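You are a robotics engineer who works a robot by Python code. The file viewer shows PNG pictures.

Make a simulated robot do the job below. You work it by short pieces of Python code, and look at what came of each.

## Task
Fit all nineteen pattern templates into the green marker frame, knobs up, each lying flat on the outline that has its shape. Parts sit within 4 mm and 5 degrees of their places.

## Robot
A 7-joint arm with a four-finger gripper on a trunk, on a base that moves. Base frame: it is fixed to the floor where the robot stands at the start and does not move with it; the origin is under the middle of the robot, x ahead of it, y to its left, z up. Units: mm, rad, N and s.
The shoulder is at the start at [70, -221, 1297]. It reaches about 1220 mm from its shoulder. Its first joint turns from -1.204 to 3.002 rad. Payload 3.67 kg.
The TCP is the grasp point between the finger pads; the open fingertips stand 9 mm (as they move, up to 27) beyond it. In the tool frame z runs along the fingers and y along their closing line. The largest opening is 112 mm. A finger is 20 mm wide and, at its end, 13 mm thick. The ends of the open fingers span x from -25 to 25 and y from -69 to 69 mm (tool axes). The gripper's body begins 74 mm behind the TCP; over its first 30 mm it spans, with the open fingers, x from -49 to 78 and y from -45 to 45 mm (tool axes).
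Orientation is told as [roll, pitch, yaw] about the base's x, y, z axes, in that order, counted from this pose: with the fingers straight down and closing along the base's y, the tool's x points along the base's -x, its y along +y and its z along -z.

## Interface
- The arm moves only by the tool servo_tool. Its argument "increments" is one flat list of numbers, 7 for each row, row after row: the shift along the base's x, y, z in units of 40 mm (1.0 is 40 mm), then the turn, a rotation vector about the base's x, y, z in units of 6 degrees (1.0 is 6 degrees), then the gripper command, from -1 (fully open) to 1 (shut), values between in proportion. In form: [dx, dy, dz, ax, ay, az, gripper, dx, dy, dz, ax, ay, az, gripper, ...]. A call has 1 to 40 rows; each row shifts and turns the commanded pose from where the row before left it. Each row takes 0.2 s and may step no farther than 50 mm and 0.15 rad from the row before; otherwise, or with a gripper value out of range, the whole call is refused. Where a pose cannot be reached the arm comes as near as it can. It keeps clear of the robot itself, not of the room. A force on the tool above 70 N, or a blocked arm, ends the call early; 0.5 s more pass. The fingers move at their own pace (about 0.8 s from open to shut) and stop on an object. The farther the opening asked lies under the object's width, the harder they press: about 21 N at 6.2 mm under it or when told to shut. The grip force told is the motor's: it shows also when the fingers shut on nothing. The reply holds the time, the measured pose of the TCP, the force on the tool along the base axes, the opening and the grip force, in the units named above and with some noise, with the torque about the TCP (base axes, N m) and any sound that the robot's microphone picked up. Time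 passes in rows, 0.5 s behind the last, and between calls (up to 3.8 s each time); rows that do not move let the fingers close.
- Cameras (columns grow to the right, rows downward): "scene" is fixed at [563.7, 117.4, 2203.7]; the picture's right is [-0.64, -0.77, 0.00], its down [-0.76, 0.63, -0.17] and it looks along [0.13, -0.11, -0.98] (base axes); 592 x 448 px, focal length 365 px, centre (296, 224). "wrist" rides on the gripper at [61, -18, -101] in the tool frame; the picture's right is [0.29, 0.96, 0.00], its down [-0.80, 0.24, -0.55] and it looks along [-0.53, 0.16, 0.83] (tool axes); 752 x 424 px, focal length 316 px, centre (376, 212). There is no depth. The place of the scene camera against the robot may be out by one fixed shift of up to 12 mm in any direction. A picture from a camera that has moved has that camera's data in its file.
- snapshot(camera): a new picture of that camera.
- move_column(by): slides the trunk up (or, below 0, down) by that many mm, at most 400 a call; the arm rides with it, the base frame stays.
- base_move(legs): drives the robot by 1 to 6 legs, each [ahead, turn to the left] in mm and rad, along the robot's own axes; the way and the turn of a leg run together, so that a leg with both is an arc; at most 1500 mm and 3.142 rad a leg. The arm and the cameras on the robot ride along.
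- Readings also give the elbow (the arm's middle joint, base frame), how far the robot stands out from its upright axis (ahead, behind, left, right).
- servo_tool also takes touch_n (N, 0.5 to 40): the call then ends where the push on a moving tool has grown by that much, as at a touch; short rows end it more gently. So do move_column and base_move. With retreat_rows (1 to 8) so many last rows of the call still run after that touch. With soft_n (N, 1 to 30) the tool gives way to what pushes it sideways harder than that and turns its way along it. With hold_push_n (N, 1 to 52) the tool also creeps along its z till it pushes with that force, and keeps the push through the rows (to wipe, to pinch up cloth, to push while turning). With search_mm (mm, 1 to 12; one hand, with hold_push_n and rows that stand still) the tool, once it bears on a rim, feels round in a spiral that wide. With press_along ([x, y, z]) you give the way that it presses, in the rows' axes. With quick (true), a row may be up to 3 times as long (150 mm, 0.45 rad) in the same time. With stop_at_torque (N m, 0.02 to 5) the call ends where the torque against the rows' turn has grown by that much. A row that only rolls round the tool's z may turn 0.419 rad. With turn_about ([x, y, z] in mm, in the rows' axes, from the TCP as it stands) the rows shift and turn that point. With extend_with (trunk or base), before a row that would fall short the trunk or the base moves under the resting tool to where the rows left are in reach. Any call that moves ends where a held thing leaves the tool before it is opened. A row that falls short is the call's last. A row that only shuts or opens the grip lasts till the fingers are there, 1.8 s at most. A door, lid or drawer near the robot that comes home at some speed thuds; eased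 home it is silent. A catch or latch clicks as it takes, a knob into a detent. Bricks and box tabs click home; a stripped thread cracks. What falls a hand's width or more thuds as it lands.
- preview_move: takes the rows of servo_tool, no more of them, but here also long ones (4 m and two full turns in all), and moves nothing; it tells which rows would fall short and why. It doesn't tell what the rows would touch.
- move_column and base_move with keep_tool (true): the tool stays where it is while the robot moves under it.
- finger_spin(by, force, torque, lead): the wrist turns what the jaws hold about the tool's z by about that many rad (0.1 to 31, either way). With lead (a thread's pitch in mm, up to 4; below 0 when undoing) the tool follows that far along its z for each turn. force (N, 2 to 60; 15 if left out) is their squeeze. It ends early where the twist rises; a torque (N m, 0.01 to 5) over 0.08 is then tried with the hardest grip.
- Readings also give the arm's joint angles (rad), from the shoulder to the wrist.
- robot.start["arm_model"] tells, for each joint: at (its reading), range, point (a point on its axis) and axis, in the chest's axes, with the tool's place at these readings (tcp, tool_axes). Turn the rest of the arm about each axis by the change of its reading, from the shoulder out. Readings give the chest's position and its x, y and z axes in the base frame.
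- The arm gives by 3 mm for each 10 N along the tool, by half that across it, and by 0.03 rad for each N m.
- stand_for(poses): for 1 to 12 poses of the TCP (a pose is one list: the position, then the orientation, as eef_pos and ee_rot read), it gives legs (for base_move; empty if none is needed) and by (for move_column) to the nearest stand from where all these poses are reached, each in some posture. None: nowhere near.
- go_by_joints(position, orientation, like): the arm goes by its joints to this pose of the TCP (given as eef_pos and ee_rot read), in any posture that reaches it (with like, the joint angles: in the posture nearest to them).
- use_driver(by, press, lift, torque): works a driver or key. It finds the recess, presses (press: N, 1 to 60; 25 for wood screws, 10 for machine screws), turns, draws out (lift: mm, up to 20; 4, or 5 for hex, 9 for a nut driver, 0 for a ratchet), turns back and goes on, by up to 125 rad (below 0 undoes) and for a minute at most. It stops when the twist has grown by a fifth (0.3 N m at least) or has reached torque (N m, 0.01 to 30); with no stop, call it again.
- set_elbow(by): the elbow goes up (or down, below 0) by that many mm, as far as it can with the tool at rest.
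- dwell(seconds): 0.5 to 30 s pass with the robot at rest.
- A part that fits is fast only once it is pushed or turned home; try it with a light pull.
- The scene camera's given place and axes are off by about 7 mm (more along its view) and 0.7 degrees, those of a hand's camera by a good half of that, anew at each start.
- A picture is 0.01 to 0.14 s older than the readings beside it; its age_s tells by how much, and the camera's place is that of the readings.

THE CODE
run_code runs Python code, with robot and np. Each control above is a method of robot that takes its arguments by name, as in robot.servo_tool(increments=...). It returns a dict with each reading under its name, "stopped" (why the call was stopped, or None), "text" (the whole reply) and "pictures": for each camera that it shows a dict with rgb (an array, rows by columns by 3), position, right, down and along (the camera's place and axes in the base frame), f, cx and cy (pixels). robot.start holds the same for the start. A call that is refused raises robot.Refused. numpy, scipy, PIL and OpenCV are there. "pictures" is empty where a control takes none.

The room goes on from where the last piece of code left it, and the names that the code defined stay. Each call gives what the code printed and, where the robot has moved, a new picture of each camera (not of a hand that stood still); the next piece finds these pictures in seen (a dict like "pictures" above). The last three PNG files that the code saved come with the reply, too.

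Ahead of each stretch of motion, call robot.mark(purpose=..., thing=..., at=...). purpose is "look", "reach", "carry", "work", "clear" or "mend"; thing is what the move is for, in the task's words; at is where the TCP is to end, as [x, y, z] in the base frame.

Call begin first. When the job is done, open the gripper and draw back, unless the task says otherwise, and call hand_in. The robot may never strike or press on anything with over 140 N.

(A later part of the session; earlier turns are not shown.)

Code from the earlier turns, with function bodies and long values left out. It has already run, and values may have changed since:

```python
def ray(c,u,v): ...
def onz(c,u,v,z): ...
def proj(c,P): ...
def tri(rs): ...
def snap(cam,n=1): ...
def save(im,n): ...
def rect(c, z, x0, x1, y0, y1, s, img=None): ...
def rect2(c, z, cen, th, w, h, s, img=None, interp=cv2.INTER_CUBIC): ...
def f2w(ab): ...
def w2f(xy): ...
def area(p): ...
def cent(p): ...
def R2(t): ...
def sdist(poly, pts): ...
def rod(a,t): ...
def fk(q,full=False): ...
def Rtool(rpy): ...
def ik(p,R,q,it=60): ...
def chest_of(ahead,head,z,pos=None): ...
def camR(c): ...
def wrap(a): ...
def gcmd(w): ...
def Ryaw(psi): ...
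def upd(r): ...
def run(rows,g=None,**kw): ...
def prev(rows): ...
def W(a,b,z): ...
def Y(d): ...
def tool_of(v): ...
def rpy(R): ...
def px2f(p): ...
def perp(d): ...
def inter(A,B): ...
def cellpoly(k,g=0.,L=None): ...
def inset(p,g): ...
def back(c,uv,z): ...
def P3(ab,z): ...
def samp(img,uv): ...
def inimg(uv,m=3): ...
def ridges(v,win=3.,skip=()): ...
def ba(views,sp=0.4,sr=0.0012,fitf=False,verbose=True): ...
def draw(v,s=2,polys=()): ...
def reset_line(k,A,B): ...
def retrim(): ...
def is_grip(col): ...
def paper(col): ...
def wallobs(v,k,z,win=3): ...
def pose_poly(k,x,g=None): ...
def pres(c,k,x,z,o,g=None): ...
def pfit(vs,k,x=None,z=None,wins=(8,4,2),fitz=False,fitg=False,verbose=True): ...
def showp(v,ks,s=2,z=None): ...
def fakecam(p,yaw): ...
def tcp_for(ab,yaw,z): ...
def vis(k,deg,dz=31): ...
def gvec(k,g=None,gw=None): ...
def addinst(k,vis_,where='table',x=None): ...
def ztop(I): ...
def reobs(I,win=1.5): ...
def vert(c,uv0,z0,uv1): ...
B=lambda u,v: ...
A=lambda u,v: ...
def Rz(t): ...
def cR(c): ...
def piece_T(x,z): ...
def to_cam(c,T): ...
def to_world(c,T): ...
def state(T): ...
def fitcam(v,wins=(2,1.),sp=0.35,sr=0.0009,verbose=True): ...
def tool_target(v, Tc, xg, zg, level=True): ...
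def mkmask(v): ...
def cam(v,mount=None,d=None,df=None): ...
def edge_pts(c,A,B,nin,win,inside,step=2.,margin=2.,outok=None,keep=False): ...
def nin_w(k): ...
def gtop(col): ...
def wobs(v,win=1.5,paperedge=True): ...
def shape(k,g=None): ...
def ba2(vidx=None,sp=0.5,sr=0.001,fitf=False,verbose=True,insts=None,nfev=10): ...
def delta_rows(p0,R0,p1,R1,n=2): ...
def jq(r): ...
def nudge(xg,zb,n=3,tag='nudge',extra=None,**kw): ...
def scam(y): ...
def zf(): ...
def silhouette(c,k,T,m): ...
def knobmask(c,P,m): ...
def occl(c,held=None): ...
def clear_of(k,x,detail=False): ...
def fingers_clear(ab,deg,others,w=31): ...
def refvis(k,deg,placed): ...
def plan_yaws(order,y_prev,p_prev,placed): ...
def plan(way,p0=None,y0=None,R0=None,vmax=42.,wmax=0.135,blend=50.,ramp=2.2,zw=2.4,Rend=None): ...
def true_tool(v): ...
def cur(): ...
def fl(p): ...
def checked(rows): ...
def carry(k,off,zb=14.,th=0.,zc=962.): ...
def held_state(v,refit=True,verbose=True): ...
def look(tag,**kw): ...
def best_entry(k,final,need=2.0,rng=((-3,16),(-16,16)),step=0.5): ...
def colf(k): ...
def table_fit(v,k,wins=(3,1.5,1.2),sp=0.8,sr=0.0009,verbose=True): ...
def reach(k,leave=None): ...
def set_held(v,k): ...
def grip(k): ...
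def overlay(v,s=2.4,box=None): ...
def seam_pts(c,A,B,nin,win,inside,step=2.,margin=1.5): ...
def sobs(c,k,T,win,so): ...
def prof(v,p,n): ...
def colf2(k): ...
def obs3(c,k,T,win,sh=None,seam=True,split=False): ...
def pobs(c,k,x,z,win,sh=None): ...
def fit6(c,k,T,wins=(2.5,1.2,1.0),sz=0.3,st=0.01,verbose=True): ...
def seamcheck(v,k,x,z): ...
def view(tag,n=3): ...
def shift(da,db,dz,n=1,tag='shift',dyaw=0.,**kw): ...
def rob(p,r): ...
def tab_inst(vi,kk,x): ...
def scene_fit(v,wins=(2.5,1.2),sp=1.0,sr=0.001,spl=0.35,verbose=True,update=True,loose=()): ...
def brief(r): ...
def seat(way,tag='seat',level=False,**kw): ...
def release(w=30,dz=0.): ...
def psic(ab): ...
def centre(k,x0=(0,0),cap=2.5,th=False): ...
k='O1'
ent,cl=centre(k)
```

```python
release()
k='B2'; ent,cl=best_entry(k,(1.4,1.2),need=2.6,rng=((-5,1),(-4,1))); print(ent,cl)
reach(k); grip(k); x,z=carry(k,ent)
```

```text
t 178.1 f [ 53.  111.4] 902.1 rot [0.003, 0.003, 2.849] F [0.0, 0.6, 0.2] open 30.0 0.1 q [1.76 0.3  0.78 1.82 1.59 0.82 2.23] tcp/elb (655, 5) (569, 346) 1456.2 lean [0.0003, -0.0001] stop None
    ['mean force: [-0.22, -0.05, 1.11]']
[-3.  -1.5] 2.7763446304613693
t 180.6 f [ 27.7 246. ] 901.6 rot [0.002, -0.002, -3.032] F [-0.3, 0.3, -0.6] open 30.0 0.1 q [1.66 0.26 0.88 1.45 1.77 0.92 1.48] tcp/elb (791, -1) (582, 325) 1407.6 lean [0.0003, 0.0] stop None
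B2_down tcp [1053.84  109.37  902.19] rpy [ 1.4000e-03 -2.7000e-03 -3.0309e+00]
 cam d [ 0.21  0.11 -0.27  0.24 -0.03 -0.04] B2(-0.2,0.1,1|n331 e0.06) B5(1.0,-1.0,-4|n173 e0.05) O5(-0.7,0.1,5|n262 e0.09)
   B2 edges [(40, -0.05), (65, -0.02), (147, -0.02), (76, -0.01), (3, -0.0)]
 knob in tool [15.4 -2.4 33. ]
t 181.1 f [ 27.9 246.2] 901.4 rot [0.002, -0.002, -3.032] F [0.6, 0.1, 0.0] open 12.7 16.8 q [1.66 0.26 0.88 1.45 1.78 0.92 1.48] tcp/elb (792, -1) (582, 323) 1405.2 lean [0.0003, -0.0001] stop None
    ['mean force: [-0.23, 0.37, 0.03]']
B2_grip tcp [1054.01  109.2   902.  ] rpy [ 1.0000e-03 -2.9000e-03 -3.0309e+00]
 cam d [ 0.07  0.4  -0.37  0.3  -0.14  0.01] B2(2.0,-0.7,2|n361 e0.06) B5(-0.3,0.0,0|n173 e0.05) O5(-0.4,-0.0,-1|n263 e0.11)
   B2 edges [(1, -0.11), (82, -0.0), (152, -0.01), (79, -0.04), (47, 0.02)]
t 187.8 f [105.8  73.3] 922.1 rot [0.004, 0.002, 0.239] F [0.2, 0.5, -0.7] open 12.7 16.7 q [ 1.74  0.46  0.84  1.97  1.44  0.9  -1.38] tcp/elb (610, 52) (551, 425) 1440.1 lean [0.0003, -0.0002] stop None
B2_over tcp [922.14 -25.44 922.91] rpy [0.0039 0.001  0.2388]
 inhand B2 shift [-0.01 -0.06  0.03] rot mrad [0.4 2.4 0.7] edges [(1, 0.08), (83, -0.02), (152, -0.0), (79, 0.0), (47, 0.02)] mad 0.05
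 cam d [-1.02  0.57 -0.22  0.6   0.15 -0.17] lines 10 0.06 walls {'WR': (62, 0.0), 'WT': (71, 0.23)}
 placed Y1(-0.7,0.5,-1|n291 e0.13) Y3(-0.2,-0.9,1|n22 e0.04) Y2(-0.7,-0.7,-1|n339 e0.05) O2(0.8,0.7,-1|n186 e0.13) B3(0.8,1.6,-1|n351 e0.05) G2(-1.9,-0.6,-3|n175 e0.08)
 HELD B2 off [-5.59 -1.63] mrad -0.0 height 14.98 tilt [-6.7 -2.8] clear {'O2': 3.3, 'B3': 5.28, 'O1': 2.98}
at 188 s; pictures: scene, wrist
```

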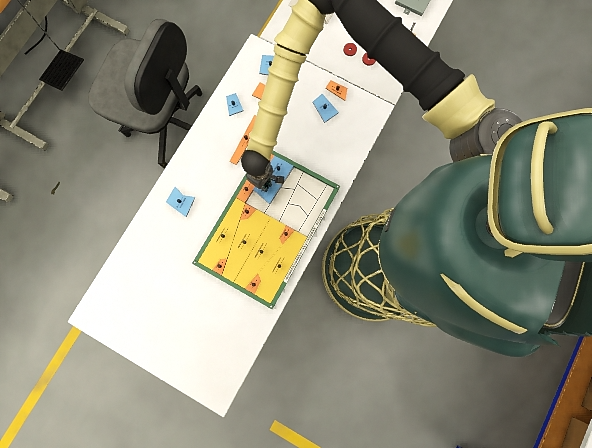

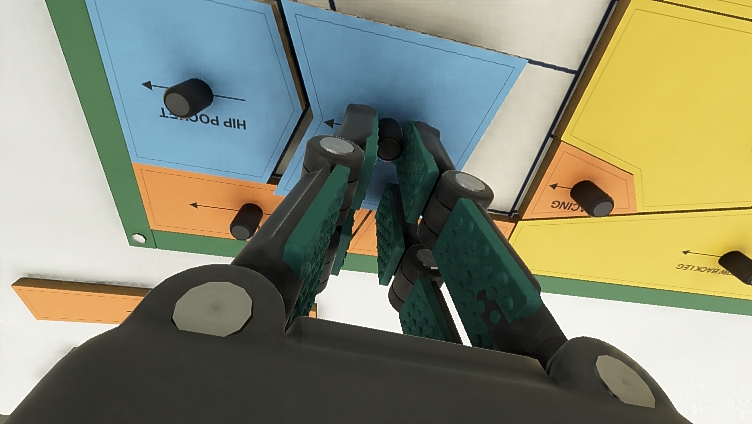

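```python
x,z=seat([(-3.8,-1.5,4,3)],'low')
if z<6.5 and min(clear_of(k,x,True).values())>-0.3:
    x,z=seat([(2.0,1.1,1.0,3),(2.0,1.1,-1.4,1)])
```

```text
t 188.8 f [108.3  75.5] 910.4 rot [0.004, 0.002, 0.239] F [-0.6, 0.5, -0.9] open 12.7 16.6 q [ 1.72  0.46  0.83  1.96  1.44  0.89 -1.38] tcp/elb (612, 55) (547, 425) 1435.7 lean [0.0004, -0.0002] stop None
B2_low tcp [923.81 -27.07 911.5 ] rpy [0.0037 0.0028 0.2375]
 inhand B2 shift [-0.04 -0.02  0.03] rot mrad [ 0.3 -0.  -0.2] edges [(1, 0.09), (82, -0.02), (151, 0.02), (79, 0.01), (47, 0.0)] mad 0.06
 cam d [-1.15  0.71  0.3   0.45 -0.38  0.41] lines 14 0.08 walls {'WR': (63, -0.0), 'WT': (73, 0.15)}
 placed Y1(-0.7,0.6,-1|n273 e0.12) Y2(-0.8,-0.7,-1|n291 e0.05) O2(0.7,0.8,-2|n199 e0.11) B3(0.7,1.6,-0|n372 e0.04) G2(-2.0,-0.6,-5|n145 e0.07)
 HELD B2 off [-3.4  -0.12] mrad -0.8 height 3.97 tilt [-6.4 -3.9] clear {'O2': 1.83, 'B3': 3.81, 'O1': 1.41}
 want [ 1.790e+00  1.300e-01 -1.098e+01  1.000e-02] err [ 0.4   1.38 -0.03 -0.82] F(a,b,z) [-0.7 -0.4 -0.9]
t 189.8 f [112.6  74. ] 906.5 rot [0.006, 0.002, 0.239] F [0.8, 2.5, 0.5] open 12.7 16.7 q [ 1.72  0.46  0.82  1.96  1.42  0.89 -1.38] tcp/elb (610, 59) (549, 426) 1436.3 lean [0.0004, 0.0] stop None
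B2_seat tcp [926.1  -32.27 907.91] rpy [0.005  0.0013 0.2383]
 inhand B2 shift [ 0.08 -0.03 -0.02] rot mrad [ 2.1 -2.3  6. ] edges [(1, 0.19), (83, -0.03), (153, 0.02), (79, 0.0), (19, -0.03)] mad 0.06
 cam d [-0.46  1.25  0.29  1.04 -0.07 -0.16] lines 18 0.07 walls {'WR': (63, 0.01), 'WT': (75, 0.13)}
 placed Y1(-0.7,0.6,-1|n270 e0.12) Y2(-0.8,-0.7,-1|n267 e0.04) O2(0.7,0.8,-2|n193 e0.11) B3(0.7,1.6,-0|n308 e0.05) G2(-2.0,-0.6,-4|n156 e0.09)
 HELD B2 off [1.19 0.08] mrad 5.4 height 0.15 tilt [-5.8 -0.2] clear {'O2': 1.2, 'B3': -0.2, 'O1': 1.13}
 want [ 5.4   1.22 -5.37  0.82] err [-0.81 -1.02  1.55  5.41] F(a,b,z) [-2.   1.6  0.5]
at 190 s; pictures: scene, wrist
```

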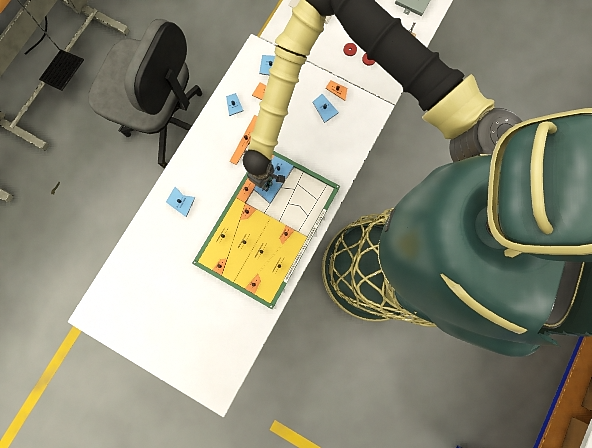

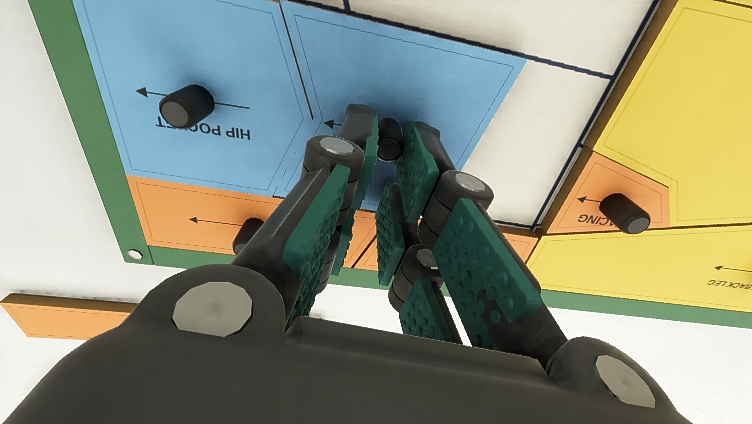

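```python
release()
k='B1'; ent,cl=centre(k); print(ent,cl)
reach(k); grip(k); x,z=carry(k,ent,zb=14)
```

```text
t 190.8 f [113.5  74. ] 905.7 rot [0.006, 0.002, 0.239] F [0.4, -0.1, -0.6] open 29.8 0.2 q [ 1.72  0.46  0.82  1.96  1.42  0.88 -1.38] tcp/elb (610, 60) (544, 430) 1432.2 lean [0.0004, -0.0001] stop None
    ['mean force: [0.04, 1.47, 0.43]']
[ 0.05911583 -0.86956418] {'Y1': 1.68, 'Y2': 1.59, 'G2': 2.76, 'O1': 2.11, 'B2': 1.47}
t 194.3 f [336.2 356.6] 902.0 rot [-0.002, -0.002, 0.283] F [0.5, -0.7, 0.5] open 29.8 0.0 q [ 1.63  0.64  0.89  1.31  1.81  0.96 -2.34] tcp/elb (861, 318) (506, 506) 1389.8 lean [0.0005, -0.0004] stop None
B1_down tcp [1269.22 -138.5   901.22] rpy [-0.0003 -0.002   0.2839]
 cam d [-0.16  0.13 -0.53 -0.07 -0.07 -0.  ] B1(0.6,0.4,-1|n234 e0.05)
   B1 edges [(90, -0.02), (76, 0.01), (0, None), (68, -0.04)]
 knob in tool [15.1 -0.8 32.6]
t 195.1 f [336.1 356.8] 902.4 rot [-0.002, -0.002, 0.283] F [0.5, 0.5, -0.1] open 13.2 15.8 q [ 1.63  0.64  0.89  1.31  1.81  0.97 -2.34] tcp/elb (861, 318) (506, 506) 1389.8 lean [0.0005, -0.0004] stop None
    ['mean force: [-0.29, 0.13, 0.13]']
B1_grip tcp [1269.4  -138.3   901.61] rpy [-2.000e-04 -1.800e-03  2.838e-01]
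 cam d [-0.05 -0.16 -0.29 -0.24 -0.1   0.  ] B1(-0.5,0.4,0|n261 e0.04)
   B1 edges [(90, -0.01), (131, 0.01), (11, -0.13), (29, 0.05)]
t 200.6 f [51.1 52.6] 923.5 rot [-0.003, -0.003, -2.192] F [0.3, 1.1, -1.0] open 13.2 15.9 q [1.82 0.27 0.74 1.96 1.53 0.78 1.15] tcp/elb (597, -3) (570, 335) 1484.8 lean [0.0004, -0.0002] stop None
B1_over tcp [881.73  17.31 924.24] rpy [-3.7000e-03 -1.7000e-03 -2.1922e+00]
 inhand B1 shift [0.02 0.01 0.01] rot mrad [ 2.1 -2.9  0.5] edges [(90, -0.01), (131, 0.01), (11, -0.02), (23, 0.03)] mad 0.03
 cam d [-0.7   0.67 -0.69  0.21 -0.39 -0.14] lines 15 0.06 walls {'WR': (31, -0.33), 'WT': (78, -0.1), 'WB': (5, 0.16)}
 placed Y4(-1.0,-0.7,-2|n203 e0.08) Y3(-0.3,-1.1,2|n379 e0.05) Y2(-0.8,-0.9,-1|n297 e0.04) G3(-1.1,-0.8,4|n177 e0.12) O2(0.5,0.3,-1|n264 e0.11) B3(0.6,1.1,-1|n85 e0.11) G2(-2.0,-0.9,-3|n114 e0.03) O1(-0.3,0.4,-3|n231 e0.07) B2(1.0,-0.4,7|n97 e0.07)
 HELD B1 off [-0.96 -1.21] mrad 1.0 height 15.29 tilt [0.  0.9] clear {'Y1': 1.09, 'Y2': 0.59, 'G2': 1.71, 'O1': 2.33, 'B2': 2.33}
at 201 s; pictures: scene, wrist
```

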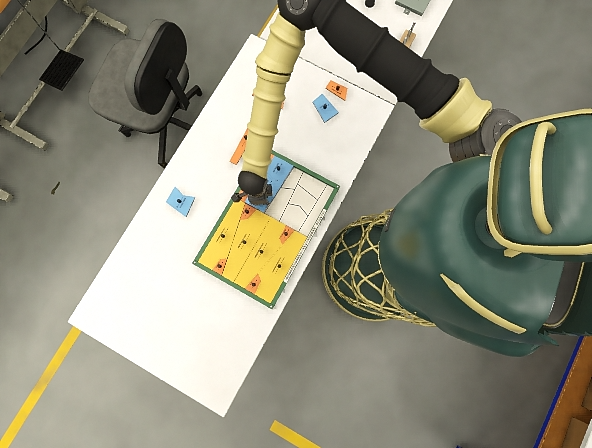

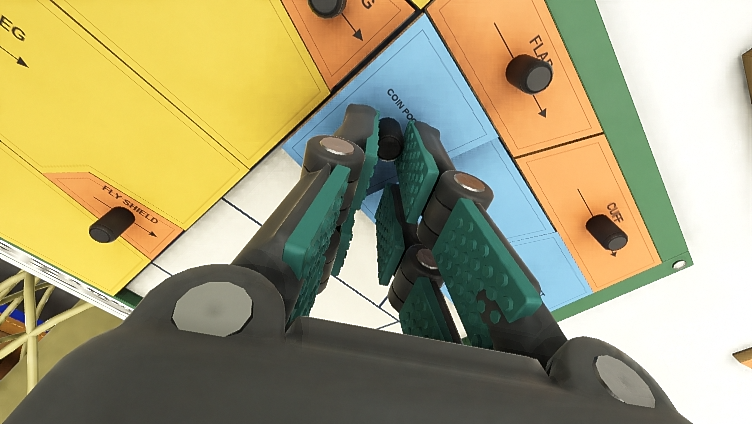

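```python
x,z=seat([(-0.55,-1.2,10.3,2,0.001)],'rim')
if z>8.3 and min(clear_of(k,x,True).values())>0.7:
    x,z=shift(0,0,-(z-4.0),2,tag='low')
```

```text
t 201.4 f [50.9 52.2] 918.7 rot [-0.003, -0.003, -2.192] F [-0.1, 0.0, -0.6] open 13.2 15.8 q [1.81 0.27 0.74 1.96 1.52 0.78 1.15] tcp/elb (596, -4) (570, 334) 1481.9 lean [0.0003, -0.0001] stop None
B1_rim tcp [881.96  16.3  917.75] rpy [-0.003  -0.0034 -2.191 ]
 inhand B1 shift [0.   0.01 0.01] rot mrad [ 0.8 -1.2  0.2] edges [(90, -0.01), (131, 0.01), (11, -0.01), (27, 0.01)] mad 0.03
 cam d [ 0.06  0.17 -0.37  1.08 -0.65 -0.5 ] lines 14 0.08 walls {'WR': (31, -0.19), 'WT': (80, -0.07), 'WB': (5, 0.0)}
 placed Y4(-1.0,-0.7,-2|n191 e0.08) Y3(-0.3,-1.2,2|n370 e0.05) Y2(-0.9,-1.0,-1|n304 e0.04) G3(-1.1,-0.9,4|n180 e0.13) O2(0.4,0.3,-1|n331 e0.09) B3(0.5,1.1,-1|n91 e0.11) G2(-2.1,-1.0,-2|n132 e0.03) O1(-0.5,0.4,-3|n227 e0.06) B2(0.9,-0.4,8|n101 e0.06)
 HELD B1 off [ 0.09 -1.04] mrad 2.0 height 10.13 tilt [2.  1.2] clear {'Y1': 1.73, 'Y2': 1.73, 'G2': 2.81, 'O1': 2.05, 'B2': 1.2}
 want [ 0.41  0.01 -4.99  0.04] err [ 0.64  0.16 -0.17  1.  ] F(a,b,z) [-0.  -0.1 -0.6]
t 202.1 f [51.2 51.9] 911.2 rot [-0.001, -0.003, -2.192] F [1.0, 0.7, -0.9] open 13.2 15.8 q [1.8  0.27 0.74 1.95 1.52 0.78 1.15] tcp/elb (596, -3) (574, 334) 1475.4 lean [0.0003, -0.0001] stop None
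B1_low tcp [883.54  16.96 912.33] rpy [-1.0000e-03 -9.0000e-04 -2.1898e+00]
 inhand B1 shift [ 0.01  0.   -0.01] rot mrad [ 0.5 -0.6  0.2] edges [(90, -0.01), (131, 0.01), (11, -0.03), (17, 0.0)] mad 0.03
 cam d [-0.4   0.07  0.02  0.89  1.26 -0.88] lines 13 0.12 walls {'WR': (31, -0.18), 'WT': (81, -0.08), 'WB': (5, 0.12)}
 placed Y4(-1.0,-0.8,-1|n176 e0.09) Y3(-0.4,-1.4,3|n372 e0.05) Y2(-1.0,-1.2,-0|n319 e0.04) G3(-1.2,-0.8,5|n173 e0.11) O2(0.4,0.3,-1|n341 e0.09) B3(0.4,1.1,-1|n88 e0.10) G2(-2.2,-1.1,-2|n141 e0.03) O1(-0.5,0.4,-2|n237 e0.06) B2(0.7,-0.4,8|n110 e0.06)
 HELD B1 off [ 0.18 -0.91] mrad 3.0 height 3.86 tilt [2.4 3. ] clear {'Y1': 1.73, 'Y2': 1.94, 'G2': 2.96, 'O1': 1.88, 'B2': 1.05}
 want [ 0.    0.   -6.13  0.  ] err [ 0.09  0.13 -0.14  0.97] F(a,b,z) [-0.3  1.2 -0.9]
at 202 s; pictures: scene, wrist
```

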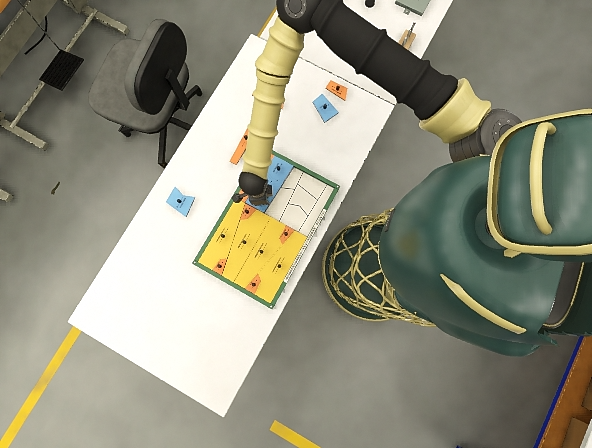

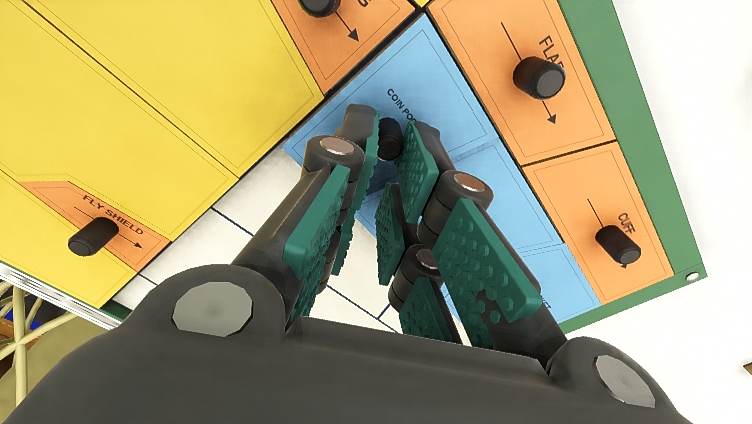

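```python
x,z=seat([(0.18,0.5,0.8,1,0.003),(0.18,0.5,-1.2,1,0.003)])
```

```text
t 202.8 f [51.1 53.2] 907.0 rot [-0.001, -0.003, -2.192] F [0.2, -1.0, 3.0] open 13.2 16.0 q [1.8  0.26 0.74 1.94 1.51 0.77 1.15] tcp/elb (597, -3) (573, 331) 1474.7 lean [0.0003, -0.0002] stop None
B1_seat tcp [885.16  16.76 908.45] rpy [-1.0000e-03 -1.2000e-03 -2.1908e+00]
 inhand B1 shift [-0.02 -0.02  0.01] rot mrad [-0.2 -0.1  0.1] edges [(90, -0.02), (131, 0.0), (11, 0.01), (29, 0.0)] mad 0.03
 cam d [-0.53  1.45  0.27  1.43  0.74 -0.46] lines 12 0.08 walls {'WR': (30, -0.22), 'WT': (83, -0.1), 'WB': (5, 0.7)}
 placed Y4(-1.1,-0.8,-1|n166 e0.10) Y3(-0.4,-1.4,3|n375 e0.05) Y2(-1.0,-1.2,0|n335 e0.03) G3(-1.2,-0.9,6|n189 e0.12) O2(0.3,0.4,-1|n340 e0.08) B3(0.4,1.2,-1|n89 e0.12) G2(-2.3,-1.1,-1|n117 e0.03) O1(-0.5,0.4,-2|n248 e0.05) B2(0.7,-0.4,8|n123 e0.06)
 HELD B1 off [-0.92  0.78] mrad 2.5 height 0.06 tilt [2.4 3.2] clear {'Y1': 0.48, 'Y2': 0.89, 'G2': 1.97, 'O1': 0.28, 'B2': 2.42}
 want [ 0.    1.41 -5.06  0.03] err [-1.1   0.28  1.26 -0.47] F(a,b,z) [ 1.  -0.2  3. ]
at 203 s; pictures: scene, wrist
```

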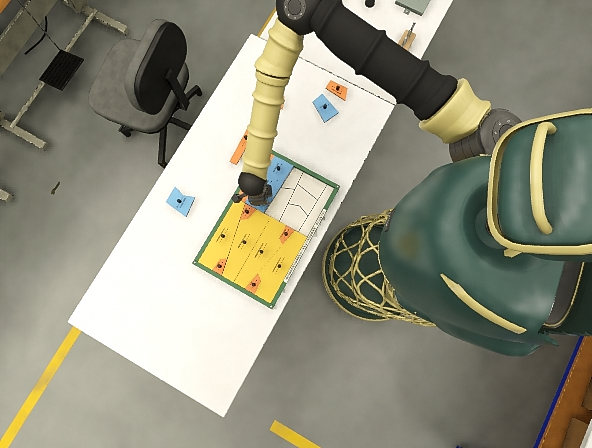

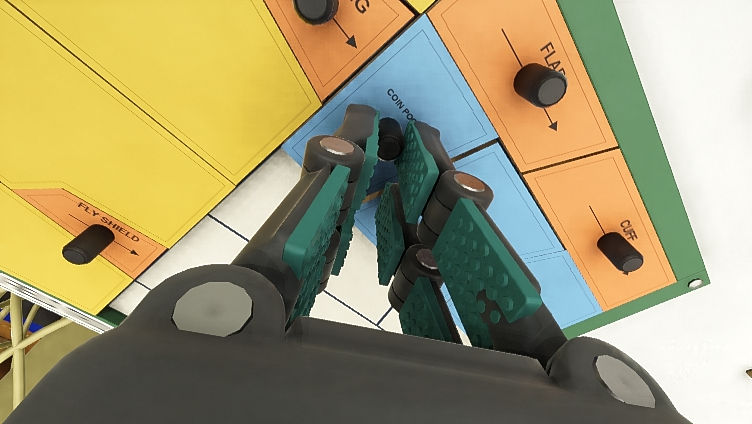

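```python
release()
k='O4'; ent,cl=best_entry(k,(0.8,1.2),need=2.6,rng=((-4,1),(-5,1))); print(ent,cl)
reach(k); grip(k); x,z=carry(k,ent)
```

```text
t 203.6 f [50.2 53.9] 907.5 rot [-0.003, -0.001, -2.192] F [0.2, 0.8, 0.3] open 30.0 0.1 q [1.8  0.26 0.74 1.94 1.51 0.77 1.15] tcp/elb (598, -4) (573, 330) 1472.6 lean [0.0003, -0.0001] stop None
    ['mean force: [0.16, 0.05, 0.71]']
[-2. -2.] 2.6658176141724064
t 208.0 f [597.2   5.9] 899.4 rot [0.002, 0.0, -1.903] F [-0.3, 0.6, 0.8] open 30.0 0.1 q [ 2.37  1.15 -0.08  2.07  1.4   0.65  0.  ] tcp/elb (479, 531) (244, 691) 1508.0 lean [0.0004, -0.0006] stop None
O4_down tcp [1035.92 -509.19  900.69] rpy [-8.0000e-04 -1.0000e-04 -1.9041e+00]
 cam d [-0.24  0.02 -0.02  0.05  0.09  0.01] O4(0.4,0.7,-0|n261 e0.05)
   O4 edges [(129, 0.01), (5, -0.17), (71, 0.02), (56, -0.01)]
 knob in tool [17.3  0.1 31.4]
t 208.8 f [597.1   7.2] 900.1 rot [0.002, 0.0, -1.903] F [0.1, -0.1, 1.6] open 13.4 16.4 q [ 2.37  1.15 -0.08  2.07  1.4   0.65  0.  ] tcp/elb (481, 531) (245, 695) 1508.7 lean [0.0005, -0.0005] stop None
    ['mean force: [-0.03, 0.25, 0.31]']
O4_grip tcp [1036.46 -508.72  901.04] rpy [-9.0000e-04  6.0000e-04 -1.9037e+00]
 cam d [-0.19 -0.09 -0.05  0.1   0.16  0.  ] O4(-0.1,0.8,-1|n258 e0.05)
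   O4 edges [(144, 0.02), (29, -0.05), (29, 0.05), (56, -0.01)]
t 212.9 f [170.4 -23.2] 920.4 rot [-0.003, 0.0, 2.868] F [0.0, -0.8, 0.5] open 13.4 15.7 q [1.77 0.56 0.74 2.22 1.24 0.9  2.48] tcp/elb (506, 104) (522, 473) 1447.3 lean [0.0003, -0.0003] stop None
O4_over tcp [ 855.84 -118.78  920.86] rpy [-8.0000e-04 -1.2000e-03  2.8691e+00]
 inhand O4 shift [ 0.02 -0.03  0.02] rot mrad [-2.1 -1.8  0. ] edges [(147, 0.0), (29, -0.04), (29, 0.05), (55, -0.0)] mad 0.05
 cam d [-0.06  1.59  0.19 -0.17  0.08 -0.77] lines 40 0.05 walls {'WR': (38, -0.02)}
 placed Y3(-0.2,-1.3,4|n148 e0.08) Y2(-0.9,-1.1,1|n154 e0.06) B3(0.4,1.4,1|n179 e0.05) B2(0.7,-0.2,10|n309 e0.04) B1(-0.8,0.8,3|n214 e0.05)
 HELD O4 off [-3.91 -2.92] mrad -0.1 height 14.29 tilt [ 1. -4.] clear {'WR': 4.93, 'B3': 5.27, 'B2': 3.94}
at 213 s; pictures: scene, wrist
```

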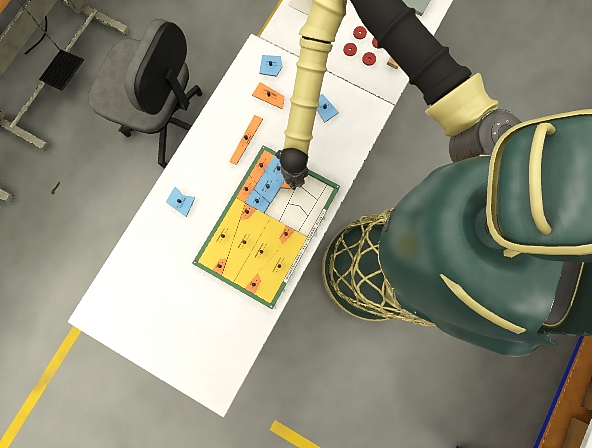

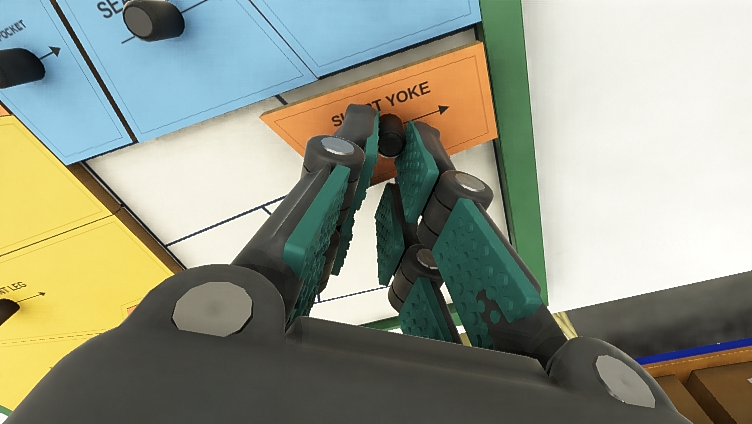

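```python
x,z=seat([(-2.6,-2.2,4,3)],'low')
if z<6.5 and min(clear_of(k,x,True).values())>-0.3:
    x,z=seat([(1.2,2.0,1.0,3),(1.2,2.0,-1.3,1)])
```

```text
t 213.8 f [171.3 -23.1] 910.6 rot [-0.003, 0.0, 2.868] F [0.2, 0.4, -0.2] open 13.4 16.4 q [1.76 0.56 0.74 2.21 1.22 0.89 2.48] tcp/elb (506, 105) (526, 473) 1442.2 lean [0.0004, -0.0003] stop None
O4_low tcp [ 855.63 -120.8   910.13] rpy [-2.2000e-03 -2.8000e-03  2.8674e+00]
 inhand O4 shift [-0.    0.02  0.  ] rot mrad [-0.7 -0.6  0.3] edges [(147, 0.0), (29, -0.03), (29, 0.01), (54, -0.0)] mad 0.05
 cam d [ 0.87  0.78  0.2  -0.65 -0.28  0.12] lines 39 0.03 walls {'WR': (38, 0.03)}
 placed Y3(-0.2,-1.2,4|n126 e0.09) Y2(-0.8,-1.0,1|n129 e0.07) B3(0.5,1.4,0|n193 e0.05) B2(0.9,-0.2,10|n335 e0.04) B1(-0.6,0.8,1|n204 e0.05)
 HELD O4 off [-1.61 -2.68] mrad -0.6 height 4.1 tilt [ 0.2 -4.9] clear {'WR': 2.63, 'B3': 4.9, 'B2': 3.58}
 want [  1.31   0.72 -10.29   0.06] err [ 0.99 -0.48  0.1  -0.56] F(a,b,z) [-0.3  0.3 -0.2]
t 214.9 f [173.2 -17.8] 906.7 rot [-0.002, 0.0, 2.866] F [-0.9, 1.1, 3.5] open 13.4 16.5 q [1.75 0.56 0.73 2.2  1.22 0.89 2.47] tcp/elb (511, 107) (524, 475) 1439.1 lean [0.0001, -0.0003] stop None
O4_seat tcp [ 860.41 -121.06  906.98] rpy [-1.8000e-03 -1.8000e-03  2.8674e+00]
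 inhand O4 shift [-0.02 -0.02  0.03] rot mrad [-1.6 -1.3  0.3] edges [(147, 0.01), (29, -0.03), (29, 0.06), (56, 0.01)] mad 0.05
 cam d [ 0.14  0.17 -0.56 -0.3  -0.46 -0.19] lines 36 0.05 walls {'WR': (35, -0.01)}
 placed Y3(-0.1,-1.2,3|n121 e0.09) Y2(-0.8,-1.0,1|n136 e0.07) B3(0.7,1.3,-1|n161 e0.05) B2(1.0,0.4,14|n331 e0.05) B1(-0.4,0.9,0|n206 e0.05)
 HELD O4 off [0.67 1.32] mrad -0.5 height -0.21 tilt [ 2.1 -5.7] clear {'WR': 0.35, 'B3': 0.69, 'B2': 0.2}
 want [ 2.81  4.68 -5.4   0.56] err [-0.53 -0.68  1.09 -0.54] F(a,b,z) [-1.4 -0.4  3.5]
at 215 s; pictures: scene, wrist
```

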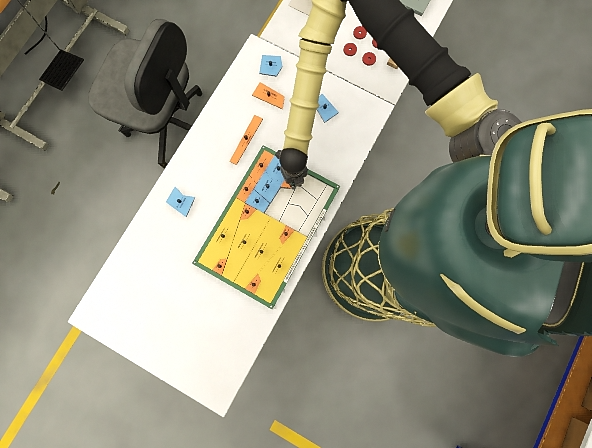

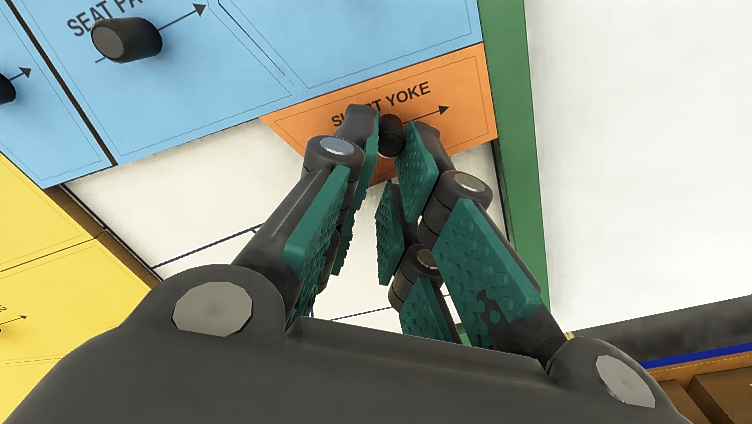

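```python
release()
k='O3'; ent,cl=best_entry(k,(0,1.2),need=2.4,rng=((-1,4),(-10,0))); print(ent,cl)
reach(k); grip(k); x,z=carry(k,ent)
```

```text
t 215.9 f [173.7 -17.5] 906.4 rot [-0.002, -0.002, 2.866] F [0.0, -0.6, 0.2] open 29.8 0.1 q [1.75 0.56 0.73 2.2  1.22 0.89 2.47] tcp/elb (511, 108) (523, 476) 1438.5 lean [0.0004, -0.0003] stop None
    ['mean force: [-0.52, 0.45, 0.1]']
[ 1.5 -5.5] 2.39542138702957
t 219.3 f [420.1 241.5] 901.0 rot [0.005, 0.002, 1.975] F [0.1, 0.7, 0.4] open 29.8 0.0 q [1.78 0.85 0.7  1.65 1.69 0.86 2.36] tcp/elb (736, 386) (431, 590) 1435.0 lean [0.0005, -0.0006] stop None
O3_down tcp [1191.06 -258.06  900.54] rpy [5.4000e-03 9.0000e-04 1.9731e+00]
 cam d [-0.16 -0.04 -0.47  0.1  -0.05  0.03] O3(-0.7,0.0,-3|n410 e0.06) O5(0.8,0.6,1|n75 e0.12)
   O3 edges [(201, 0.02), (105, 0.0), (59, -0.01), (45, -0.01)]
 knob in tool [13.4  0.9 31.9]
t 220.1 f [420.  241.5] 901.2 rot [0.005, 0.0, 1.975] F [0.4, 0.0, 0.8] open 13.1 16.7 q [1.78 0.85 0.7  1.65 1.69 0.86 2.36] tcp/elb (736, 386) (431, 590) 1435.0 lean [0.0004, -0.0004] stop None
    ['mean force: [-0.32, -0.16, 0.86]']
O3_grip tcp [1191.04 -258.02  900.67] rpy [5.3000e-03 4.0000e-04 1.9732e+00]
 cam d [-0.3  -0.01 -0.49  0.14 -0.12 -0.  ] O3(0.3,1.0,-1|n416 e0.05)
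   O3 edges [(198, 0.01), (105, -0.01), (43, -0.03), (70, -0.0)]
t 224.1 f [ 78.5 -26.5] 918.1 rot [-0.002, 0.001, -2.72] F [-0.3, -1.0, -0.1] open 13.1 16.7 q [1.76 0.36 0.79 2.14 1.31 0.88 1.89] tcp/elb (515, 12) (565, 377) 1451.4 lean [0.0003, 0.0] stop None
O3_over tcp [818.99 -37.31 920.15] rpy [-9.0000e-04  2.2000e-03 -2.7209e+00]
 inhand O3 shift [0.01 0.02 0.04] rot mrad [ 0.9 -1.8  0.1] edges [(191, 0.01), (98, 0.0), (43, -0.02), (64, 0.02)] mad 0.05
 cam d [-0.26  0.04 -0.48  0.41  0.5  -0.22] lines 8 0.18 walls {'WR': (78, -0.07)}
 placed Y4(-0.8,-0.8,-1|n235 e0.11) Y3(-0.1,-1.2,2|n329 e0.05) Y2(-0.7,-1.1,0|n121 e0.03) G3(-1.0,-0.8,6|n184 e0.09) B3(0.6,1.2,-0|n225 e0.05) B2(0.9,0.3,15|n228 e0.04) B1(-0.4,0.8,-0|n28 e0.03) O4(0.6,1.4,-1|n258 e0.06)
 HELD O3 off [ 1.05 -4.96] mrad 6.1 height 11.97 tilt [-4.8  2.2] clear {'Y3': 1.97, 'Y2': 2.33, 'B2': 5.43, 'O4': 2.46}
at 224 s; pictures: scene, wrist
```

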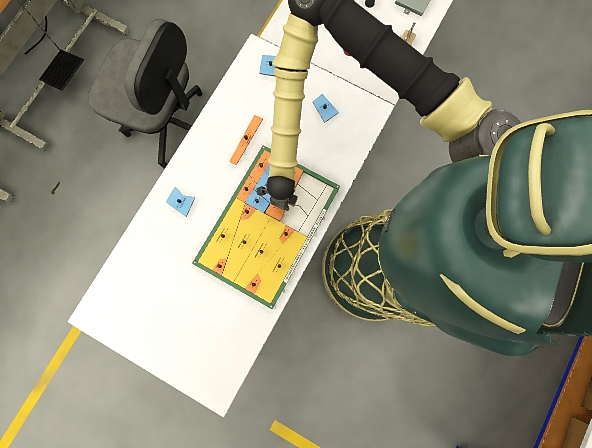

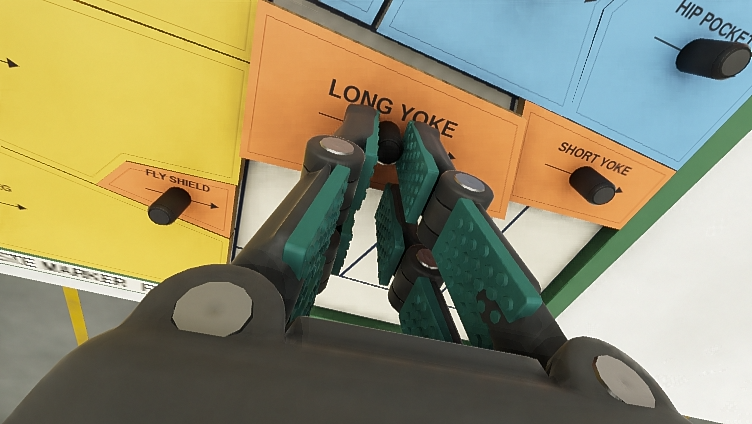

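```python
x,z=shift(0,0,-8,2,tag='low',dyaw=-0.004)
if z<6.5 and min(clear_of(k,x,True).values())>-0.3:
    x,z=seat([(-0.4,1.0,1.5,2),(-1.5,1.9,1.0,1),(-1.5,1.9,-1.3,1)])
```

```text
t 224.8 f [ 80.  -27.5] 911.1 rot [-0.003, 0.004, -2.73] F [-0.9, 0.3, -1.1] open 13.1 16.8 q [1.75 0.36 0.79 2.14 1.3  0.88 1.9 ] tcp/elb (513, 14) (566, 375) 1446.1 lean [0.0004, -0.0002] stop None
O3_low tcp [818.98 -37.95 911.63] rpy [-3.2000e-03  1.8000e-03 -2.7304e+00]
 inhand O3 shift [-0.    0.01 -0.01] rot mrad [-0.1 -0.  -0.1] edges [(194, 0.01), (101, -0.0), (43, -0.02), (42, -0.0)] mad 0.05
 cam d [-0.28 -0.31 -0.18 -0.7   0.52  0.72] lines 7 0.15 walls {'WR': (75, -0.06)}
 placed Y4(-0.7,-0.8,-1|n209 e0.11) Y3(-0.0,-1.2,2|n362 e0.04) Y2(-0.7,-1.1,0|n152 e0.04) G3(-0.9,-0.8,6|n196 e0.08) B3(0.6,1.2,-1|n216 e0.05) B2(1.0,0.3,15|n231 e0.05) B1(-0.4,0.8,-0|n22 e0.03) O4(0.7,1.3,-1|n310 e0.06)
 HELD O3 off [ 2.55 -5.81] mrad -2.5 height 4.63 tilt [-6.   1.3] clear {'Y3': 3.27, 'Y2': 4.02, 'O4': 1.73}
 want [ 0.  0. -8. -4.] err [ 1.5  -0.85  0.66 -4.67] F(a,b,z) [-0.6 -0.7 -1.1]
t 226.2 f [ 76.6 -19.2] 907.1 rot [0.003, 0.004, -2.726] F [0.8, -1.0, 1.4] open 13.1 16.5 q [1.74 0.35 0.79 2.11 1.31 0.88 1.88] tcp/elb (522, 11) (566, 369) 1445.7 lean [0.0004, -0.0004] stop None
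O3_seat tcp [825.09 -31.48 907.04] rpy [ 7.0000e-04  2.9000e-03 -2.7241e+00]
 inhand O3 shift [ 0.   -0.08  0.01] rot mrad [-0.6 -4.2  0.4] edges [(199, -0.01), (102, 0.0), (43, -0.03), (70, 0.0)] mad 0.06
 cam d [-0.96  0.2  -0.6  -0.27  0.25 -0.92] lines 6 0.16 walls {'WR': (72, -0.09)}
 placed Y4(-0.7,-1.0,-1|n194 e0.12) Y3(-0.5,-1.5,3|n398 e0.06) Y2(-0.6,-1.3,0|n197 e0.04) G3(-0.7,-1.0,7|n184 e0.09) B3(0.5,1.0,1|n243 e0.06) B2(0.9,1.1,1|n232 e0.05) B1(-0.5,1.1,-1|n53 e0.04) O4(0.7,1.2,-0|n304 e0.06)
 HELD O3 off [-1.57  1.98] mrad 2.6 height 0.02 tilt [1.8 2.3] clear {'Y3': -0.25, 'Y2': -0.3, 'B2': -0.09, 'B1': -0.04, 'O4': 2.4}
 want [-4.05  7.71 -5.93  2.53] err [-0.07  0.08  1.32  2.57] F(a,b,z) [1.2 0.4 1.4]
at 226 s; pictures: scene, wrist
```

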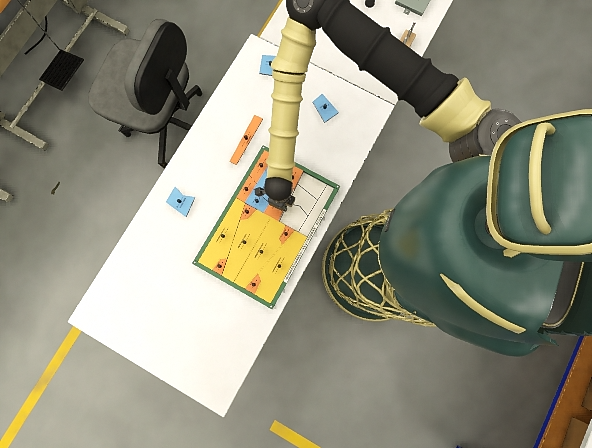

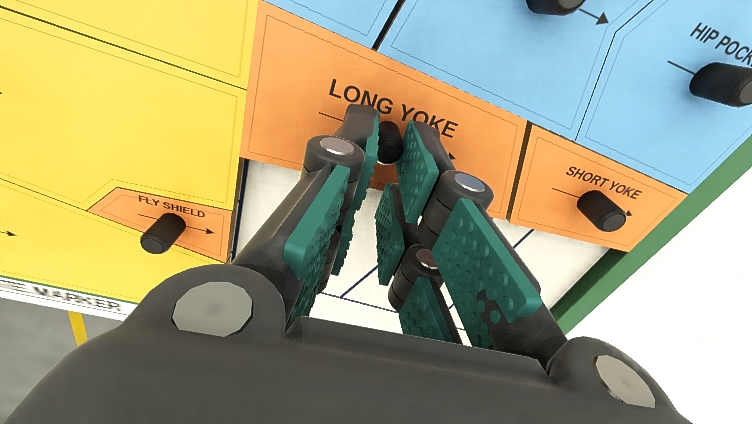

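```python
release()
k='O5'; ent,cl=centre(k,(0,1.5)); print(ent,cl); ent[1]=2.0
reach(k); grip(k); x,z=carry(k,ent,zb=15)
```

```text
t 227.0 f [ 75.4 -19.8] 905.6 rot [0.003, 0.004, -2.724] F [-0.2, -0.5, -1.0] open 30.0 0.0 q [1.74 0.35 0.79 2.11 1.31 0.88 1.88] tcp/elb (522, 10) (567, 371) 1443.8 lean [0.0003, -0.0001] stop None
    ['mean force: [0.21, -0.39, 0.21]']
[-0.21536446  1.22772312] {'WR': 1.25, 'WB': 2.26, 'Y4': 1.24}
t 230.1 f [238.  214.1] 902.1 rot [-0.001, -0.002, -2.847] F [-0.2, -0.6, -0.5] open 30.0 0.0 q [1.75 0.6  0.75 1.71 1.65 0.84 1.23] tcp/elb (732, 202) (514, 492) 1438.4 lean [0.0004, -0.0003] stop None
O5_down tcp [1099.95  -99.31  902.67] rpy [-4.0000e-04 -2.9000e-03 -2.8446e+00]
 cam d [-0.18  0.2  -0.66  0.34 -0.38 -0.12] B6(1.2,0.5,-2|n13 e0.18) O5(-0.3,-0.1,-1|n600 e0.07)
   O5 edges [(167, 0.03), (51, -0.02), (341, 0.03), (41, -0.02)]
 knob in tool [14.4 -1.9 33.1]
t 230.6 f [237.5 213.7] 901.8 rot [-0.003, -0.002, -2.847] F [-0.2, -0.8, -0.7] open 12.8 16.9 q [1.75 0.6  0.75 1.71 1.65 0.84 1.23] tcp/elb (732, 201) (514, 492) 1438.4 lean [0.0004, -0.0003] stop None
    ['mean force: [0.33, -0.08, -0.06]']
O5_grip tcp [1099.52  -98.8   902.38] rpy [-8.0000e-04 -3.2000e-03 -2.8444e+00]
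 cam d [-0.16  0.37 -0.69  0.26 -0.37 -0.  ] B6(0.2,0.0,-3|n14 e0.13) O5(1.3,0.0,-0|n615 e0.06)
   O5 edges [(177, 0.03), (51, -0.02), (346, 0.03), (41, -0.03)]
t 236.8 f [ 118.3 -123.1] 923.2 rot [-0.001, 0.0, 0.24] F [0.5, 0.3, -1.0] open 12.8 17.0 q [ 1.83  0.27  0.65  2.35  1.1   0.81 -0.74] tcp/elb (414, 39) (567, 337) 1489.2 lean [0.0002, 0.0] stop None
O5_over tcp [ 741.74 -107.2   924.13] rpy [-0.0017  0.0022  0.239 ]
 inhand O5 shift [ 0.03 -0.05  0.01] rot mrad [4.4 0.2 0.1] edges [(173, 0.02), (38, -0.01), (338, 0.02), (41, -0.0)] mad 0.06
 cam d [-1.01  0.82 -0.24  0.39 -0.16 -0.15] lines 9 0.02 walls {'WL': (7, -0.08), 'WR': (38, -0.01), 'WB': (32, 0.12)}
 placed Y4(-0.8,-1.0,-1|n253 e0.08) Y1(-0.7,0.5,-1|n11 e0.44) G1(-0.3,0.5,-9|n17 e0.47) Y3(-0.6,-1.5,3|n176 e0.15) Y2(-0.6,-1.2,-0|n99 e0.23) G3(-0.8,-1.1,7|n151 e0.09)
 HELD O5 off [-2.69  1.67] mrad -0.9 height 16.03 tilt [-0.4 -0.4] clear {'WR': 3.71, 'WB': 2.6, 'Y4': -1.16}
at 237 s; pictures: scene, wrist
```

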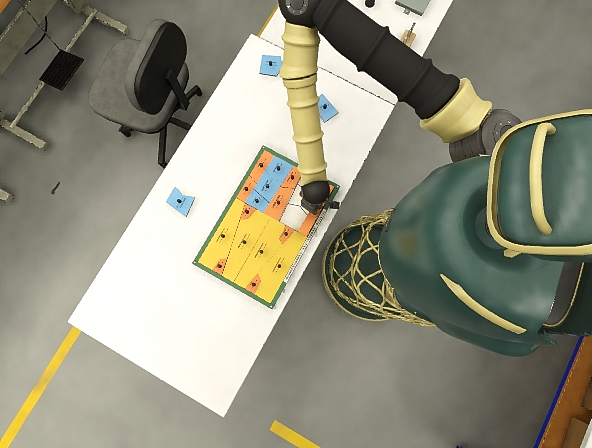

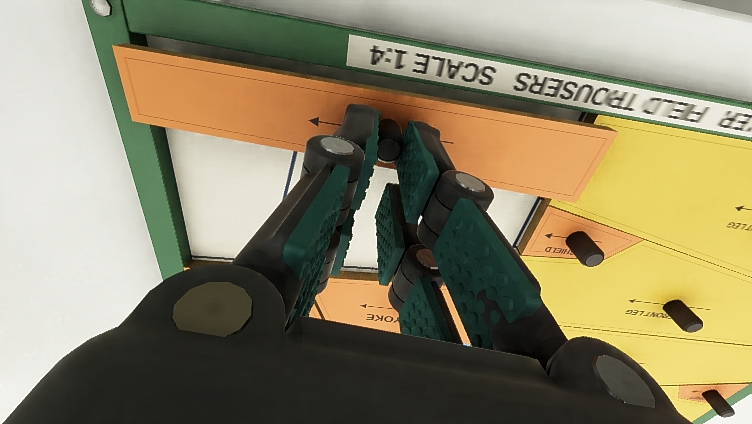

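```python
x,z=seat([(-1.05,1.8,12.5,1,-0.0009),(-1.05,1.8,10.4,1,-0.0009)],'rim')
if z>8.3 and min(clear_of(k,x,True).values())>0.6:
    x,z=shift(0,0,-(z-4.5),2,tag='low')
```

```text
t 237.5 f [ 119.2 -126.2] 918.3 rot [-0.001, 0.002, 0.238] F [0.6, 0.4, -0.3] open 12.8 16.3 q [ 1.83  0.27  0.65  2.35  1.09  0.81 -0.73] tcp/elb (411, 40) (570, 339) 1484.0 lean [0.0004, -0.0002] stop None
O5_rim tcp [ 742.62 -110.35  918.98] rpy [-0.0025  0.0012  0.2373]
 inhand O5 shift [-0.    0.02 -0.01] rot mrad [ 1.1 -0.3 -0. ] edges [(172, -0.0), (40, -0.01), (339, 0.02), (41, 0.01)] mad 0.07
 cam d [ 0.07  0.66 -0.23  0.4  -0.04 -0.46] lines 7 0.02 walls {'WL': (5, -0.06), 'WR': (37, -0.03), 'WB': (36, 0.07)}
 placed Y4(-0.8,-1.0,-1|n248 e0.08) Y1(-0.8,0.3,-0|n10 e0.88) G1(-0.3,0.4,-9|n14 e0.47) Y3(-0.7,-1.5,4|n154 e0.14) Y2(-0.6,-1.2,-0|n68 e0.25) G3(-0.9,-1.1,7|n151 e0.10)
 HELD O5 off [-0.35  0.72] mrad -2.9 height 11.01 tilt [0.7 1.5] clear {'WR': 1.34, 'WB': 1.43, 'Y4': 1.2}
 want [ 1.64  0.13 -5.63  0.  ] err [ 0.7  -1.08  0.61 -2.01] F(a,b,z) [-0.2  0.7 -0.3]
t 238.2 f [ 118.7 -124.6] 911.2 rot [-0.001, 0.002, 0.238] F [-0.5, -0.2, -0.3] open 12.8 17.2 q [ 1.81  0.27  0.64  2.34  1.08  0.81 -0.72] tcp/elb (412, 39) (573, 335) 1478.6 lean [0.0004, -0.0002] stop None
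O5_low tcp [ 743.26 -108.72  912.56] rpy [-0.0003  0.0021  0.2379]
 inhand O5 shift [ 0.01 -0.04  0.  ] rot mrad [0.9 0.6 0.1] edges [(173, -0.01), (48, -0.02), (339, 0.02), (41, 0.01)] mad 0.06
 cam d [-0.17  0.53 -0.29 -0.89 -0.32  1.68] lines 9 0.02 walls {'WL': (1, -0.72), 'WR': (40, -0.0), 'WB': (74, -0.04)}
 placed Y4(-0.7,-0.9,1|n256 e0.07) G1(-0.3,0.4,-9|n17 e0.32) Y3(-0.7,-1.3,5|n142 e0.13) Y2(-0.6,-1.1,-0|n56 e0.29) G3(-0.8,-0.8,9|n152 e0.09)
 HELD O5 off [-1.06  1.82] mrad -0.1 height 4.15 tilt [-0.9  1.5] clear {'WR': 2.09, 'WB': 2.85, 'Y4': 0.39}
 want [ 0.    0.   -6.51  0.  ] err [-0.71  1.1  -0.35  2.85] F(a,b,z) [ 0.  -0.5 -0.3]
at 238 s; pictures: scene, wrist
```

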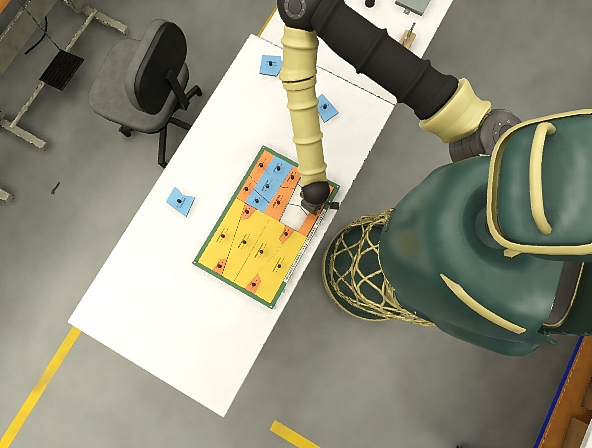

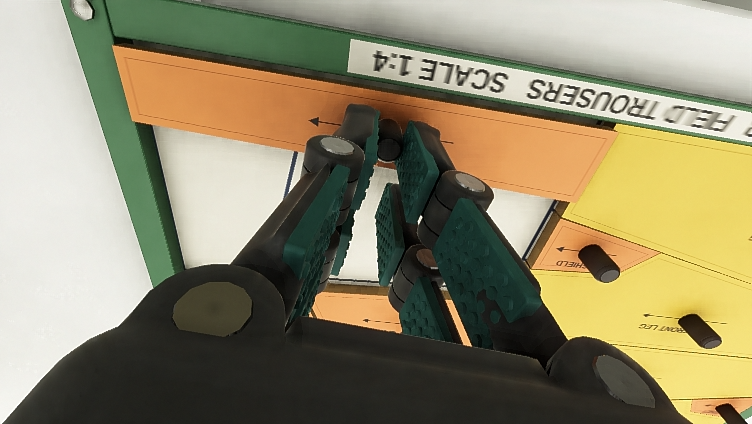

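```python
x,z=seat([(-0.8,-1.2,1.0,2),(-0.8,-1.2,-1.2,1)])
```

```text
t 239.2 f [ 120.  -126.4] 906.6 rot [0.0, -0.001, 0.238] F [3.3, 0.4, 3.5] open 12.8 16.8 q [ 1.8   0.27  0.64  2.34  1.06  0.81 -0.71] tcp/elb (410, 40) (574, 334) 1472.6 lean [0.0005, -0.0001] stop None
O5_seat tcp [ 740.19 -111.31  906.44] rpy [-0.0008  0.0007  0.2384]
 inhand O5 shift [ 0.07 -0.02  0.03] rot mrad [ 0.5 -2.1  1.7] edges [(173, -0.01), (47, 0.0), (341, 0.01), (41, 0.01)] mad 0.07
 cam d [-0.74  0.93  0.68  0.5  -0.2  -0.34] lines 8 0.04 walls {'WR': (40, 0.0), 'WB': (30, 0.14)}
 placed Y4(-0.7,-1.1,0|n291 e0.07) G1(-0.3,0.4,-9|n15 e0.32) Y3(-0.8,-1.5,4|n134 e0.13) Y2(-0.6,-1.1,-0|n53 e0.29) G3(-0.9,-1.0,7|n147 e0.08)
 HELD O5 off [-0.36 -1.02] mrad 0.1 height -0.09 tilt [0.6 3.7] clear {'WR': 1.39, 'WB': 0.0, 'Y4': 1.1}
 want [ 0.26 -3.02 -5.35  0.06] err [0.44 0.18 1.11 0.08] F(a,b,z) [0.8 3.2 3.5]
at 239 s; pictures: scene, wrist
```

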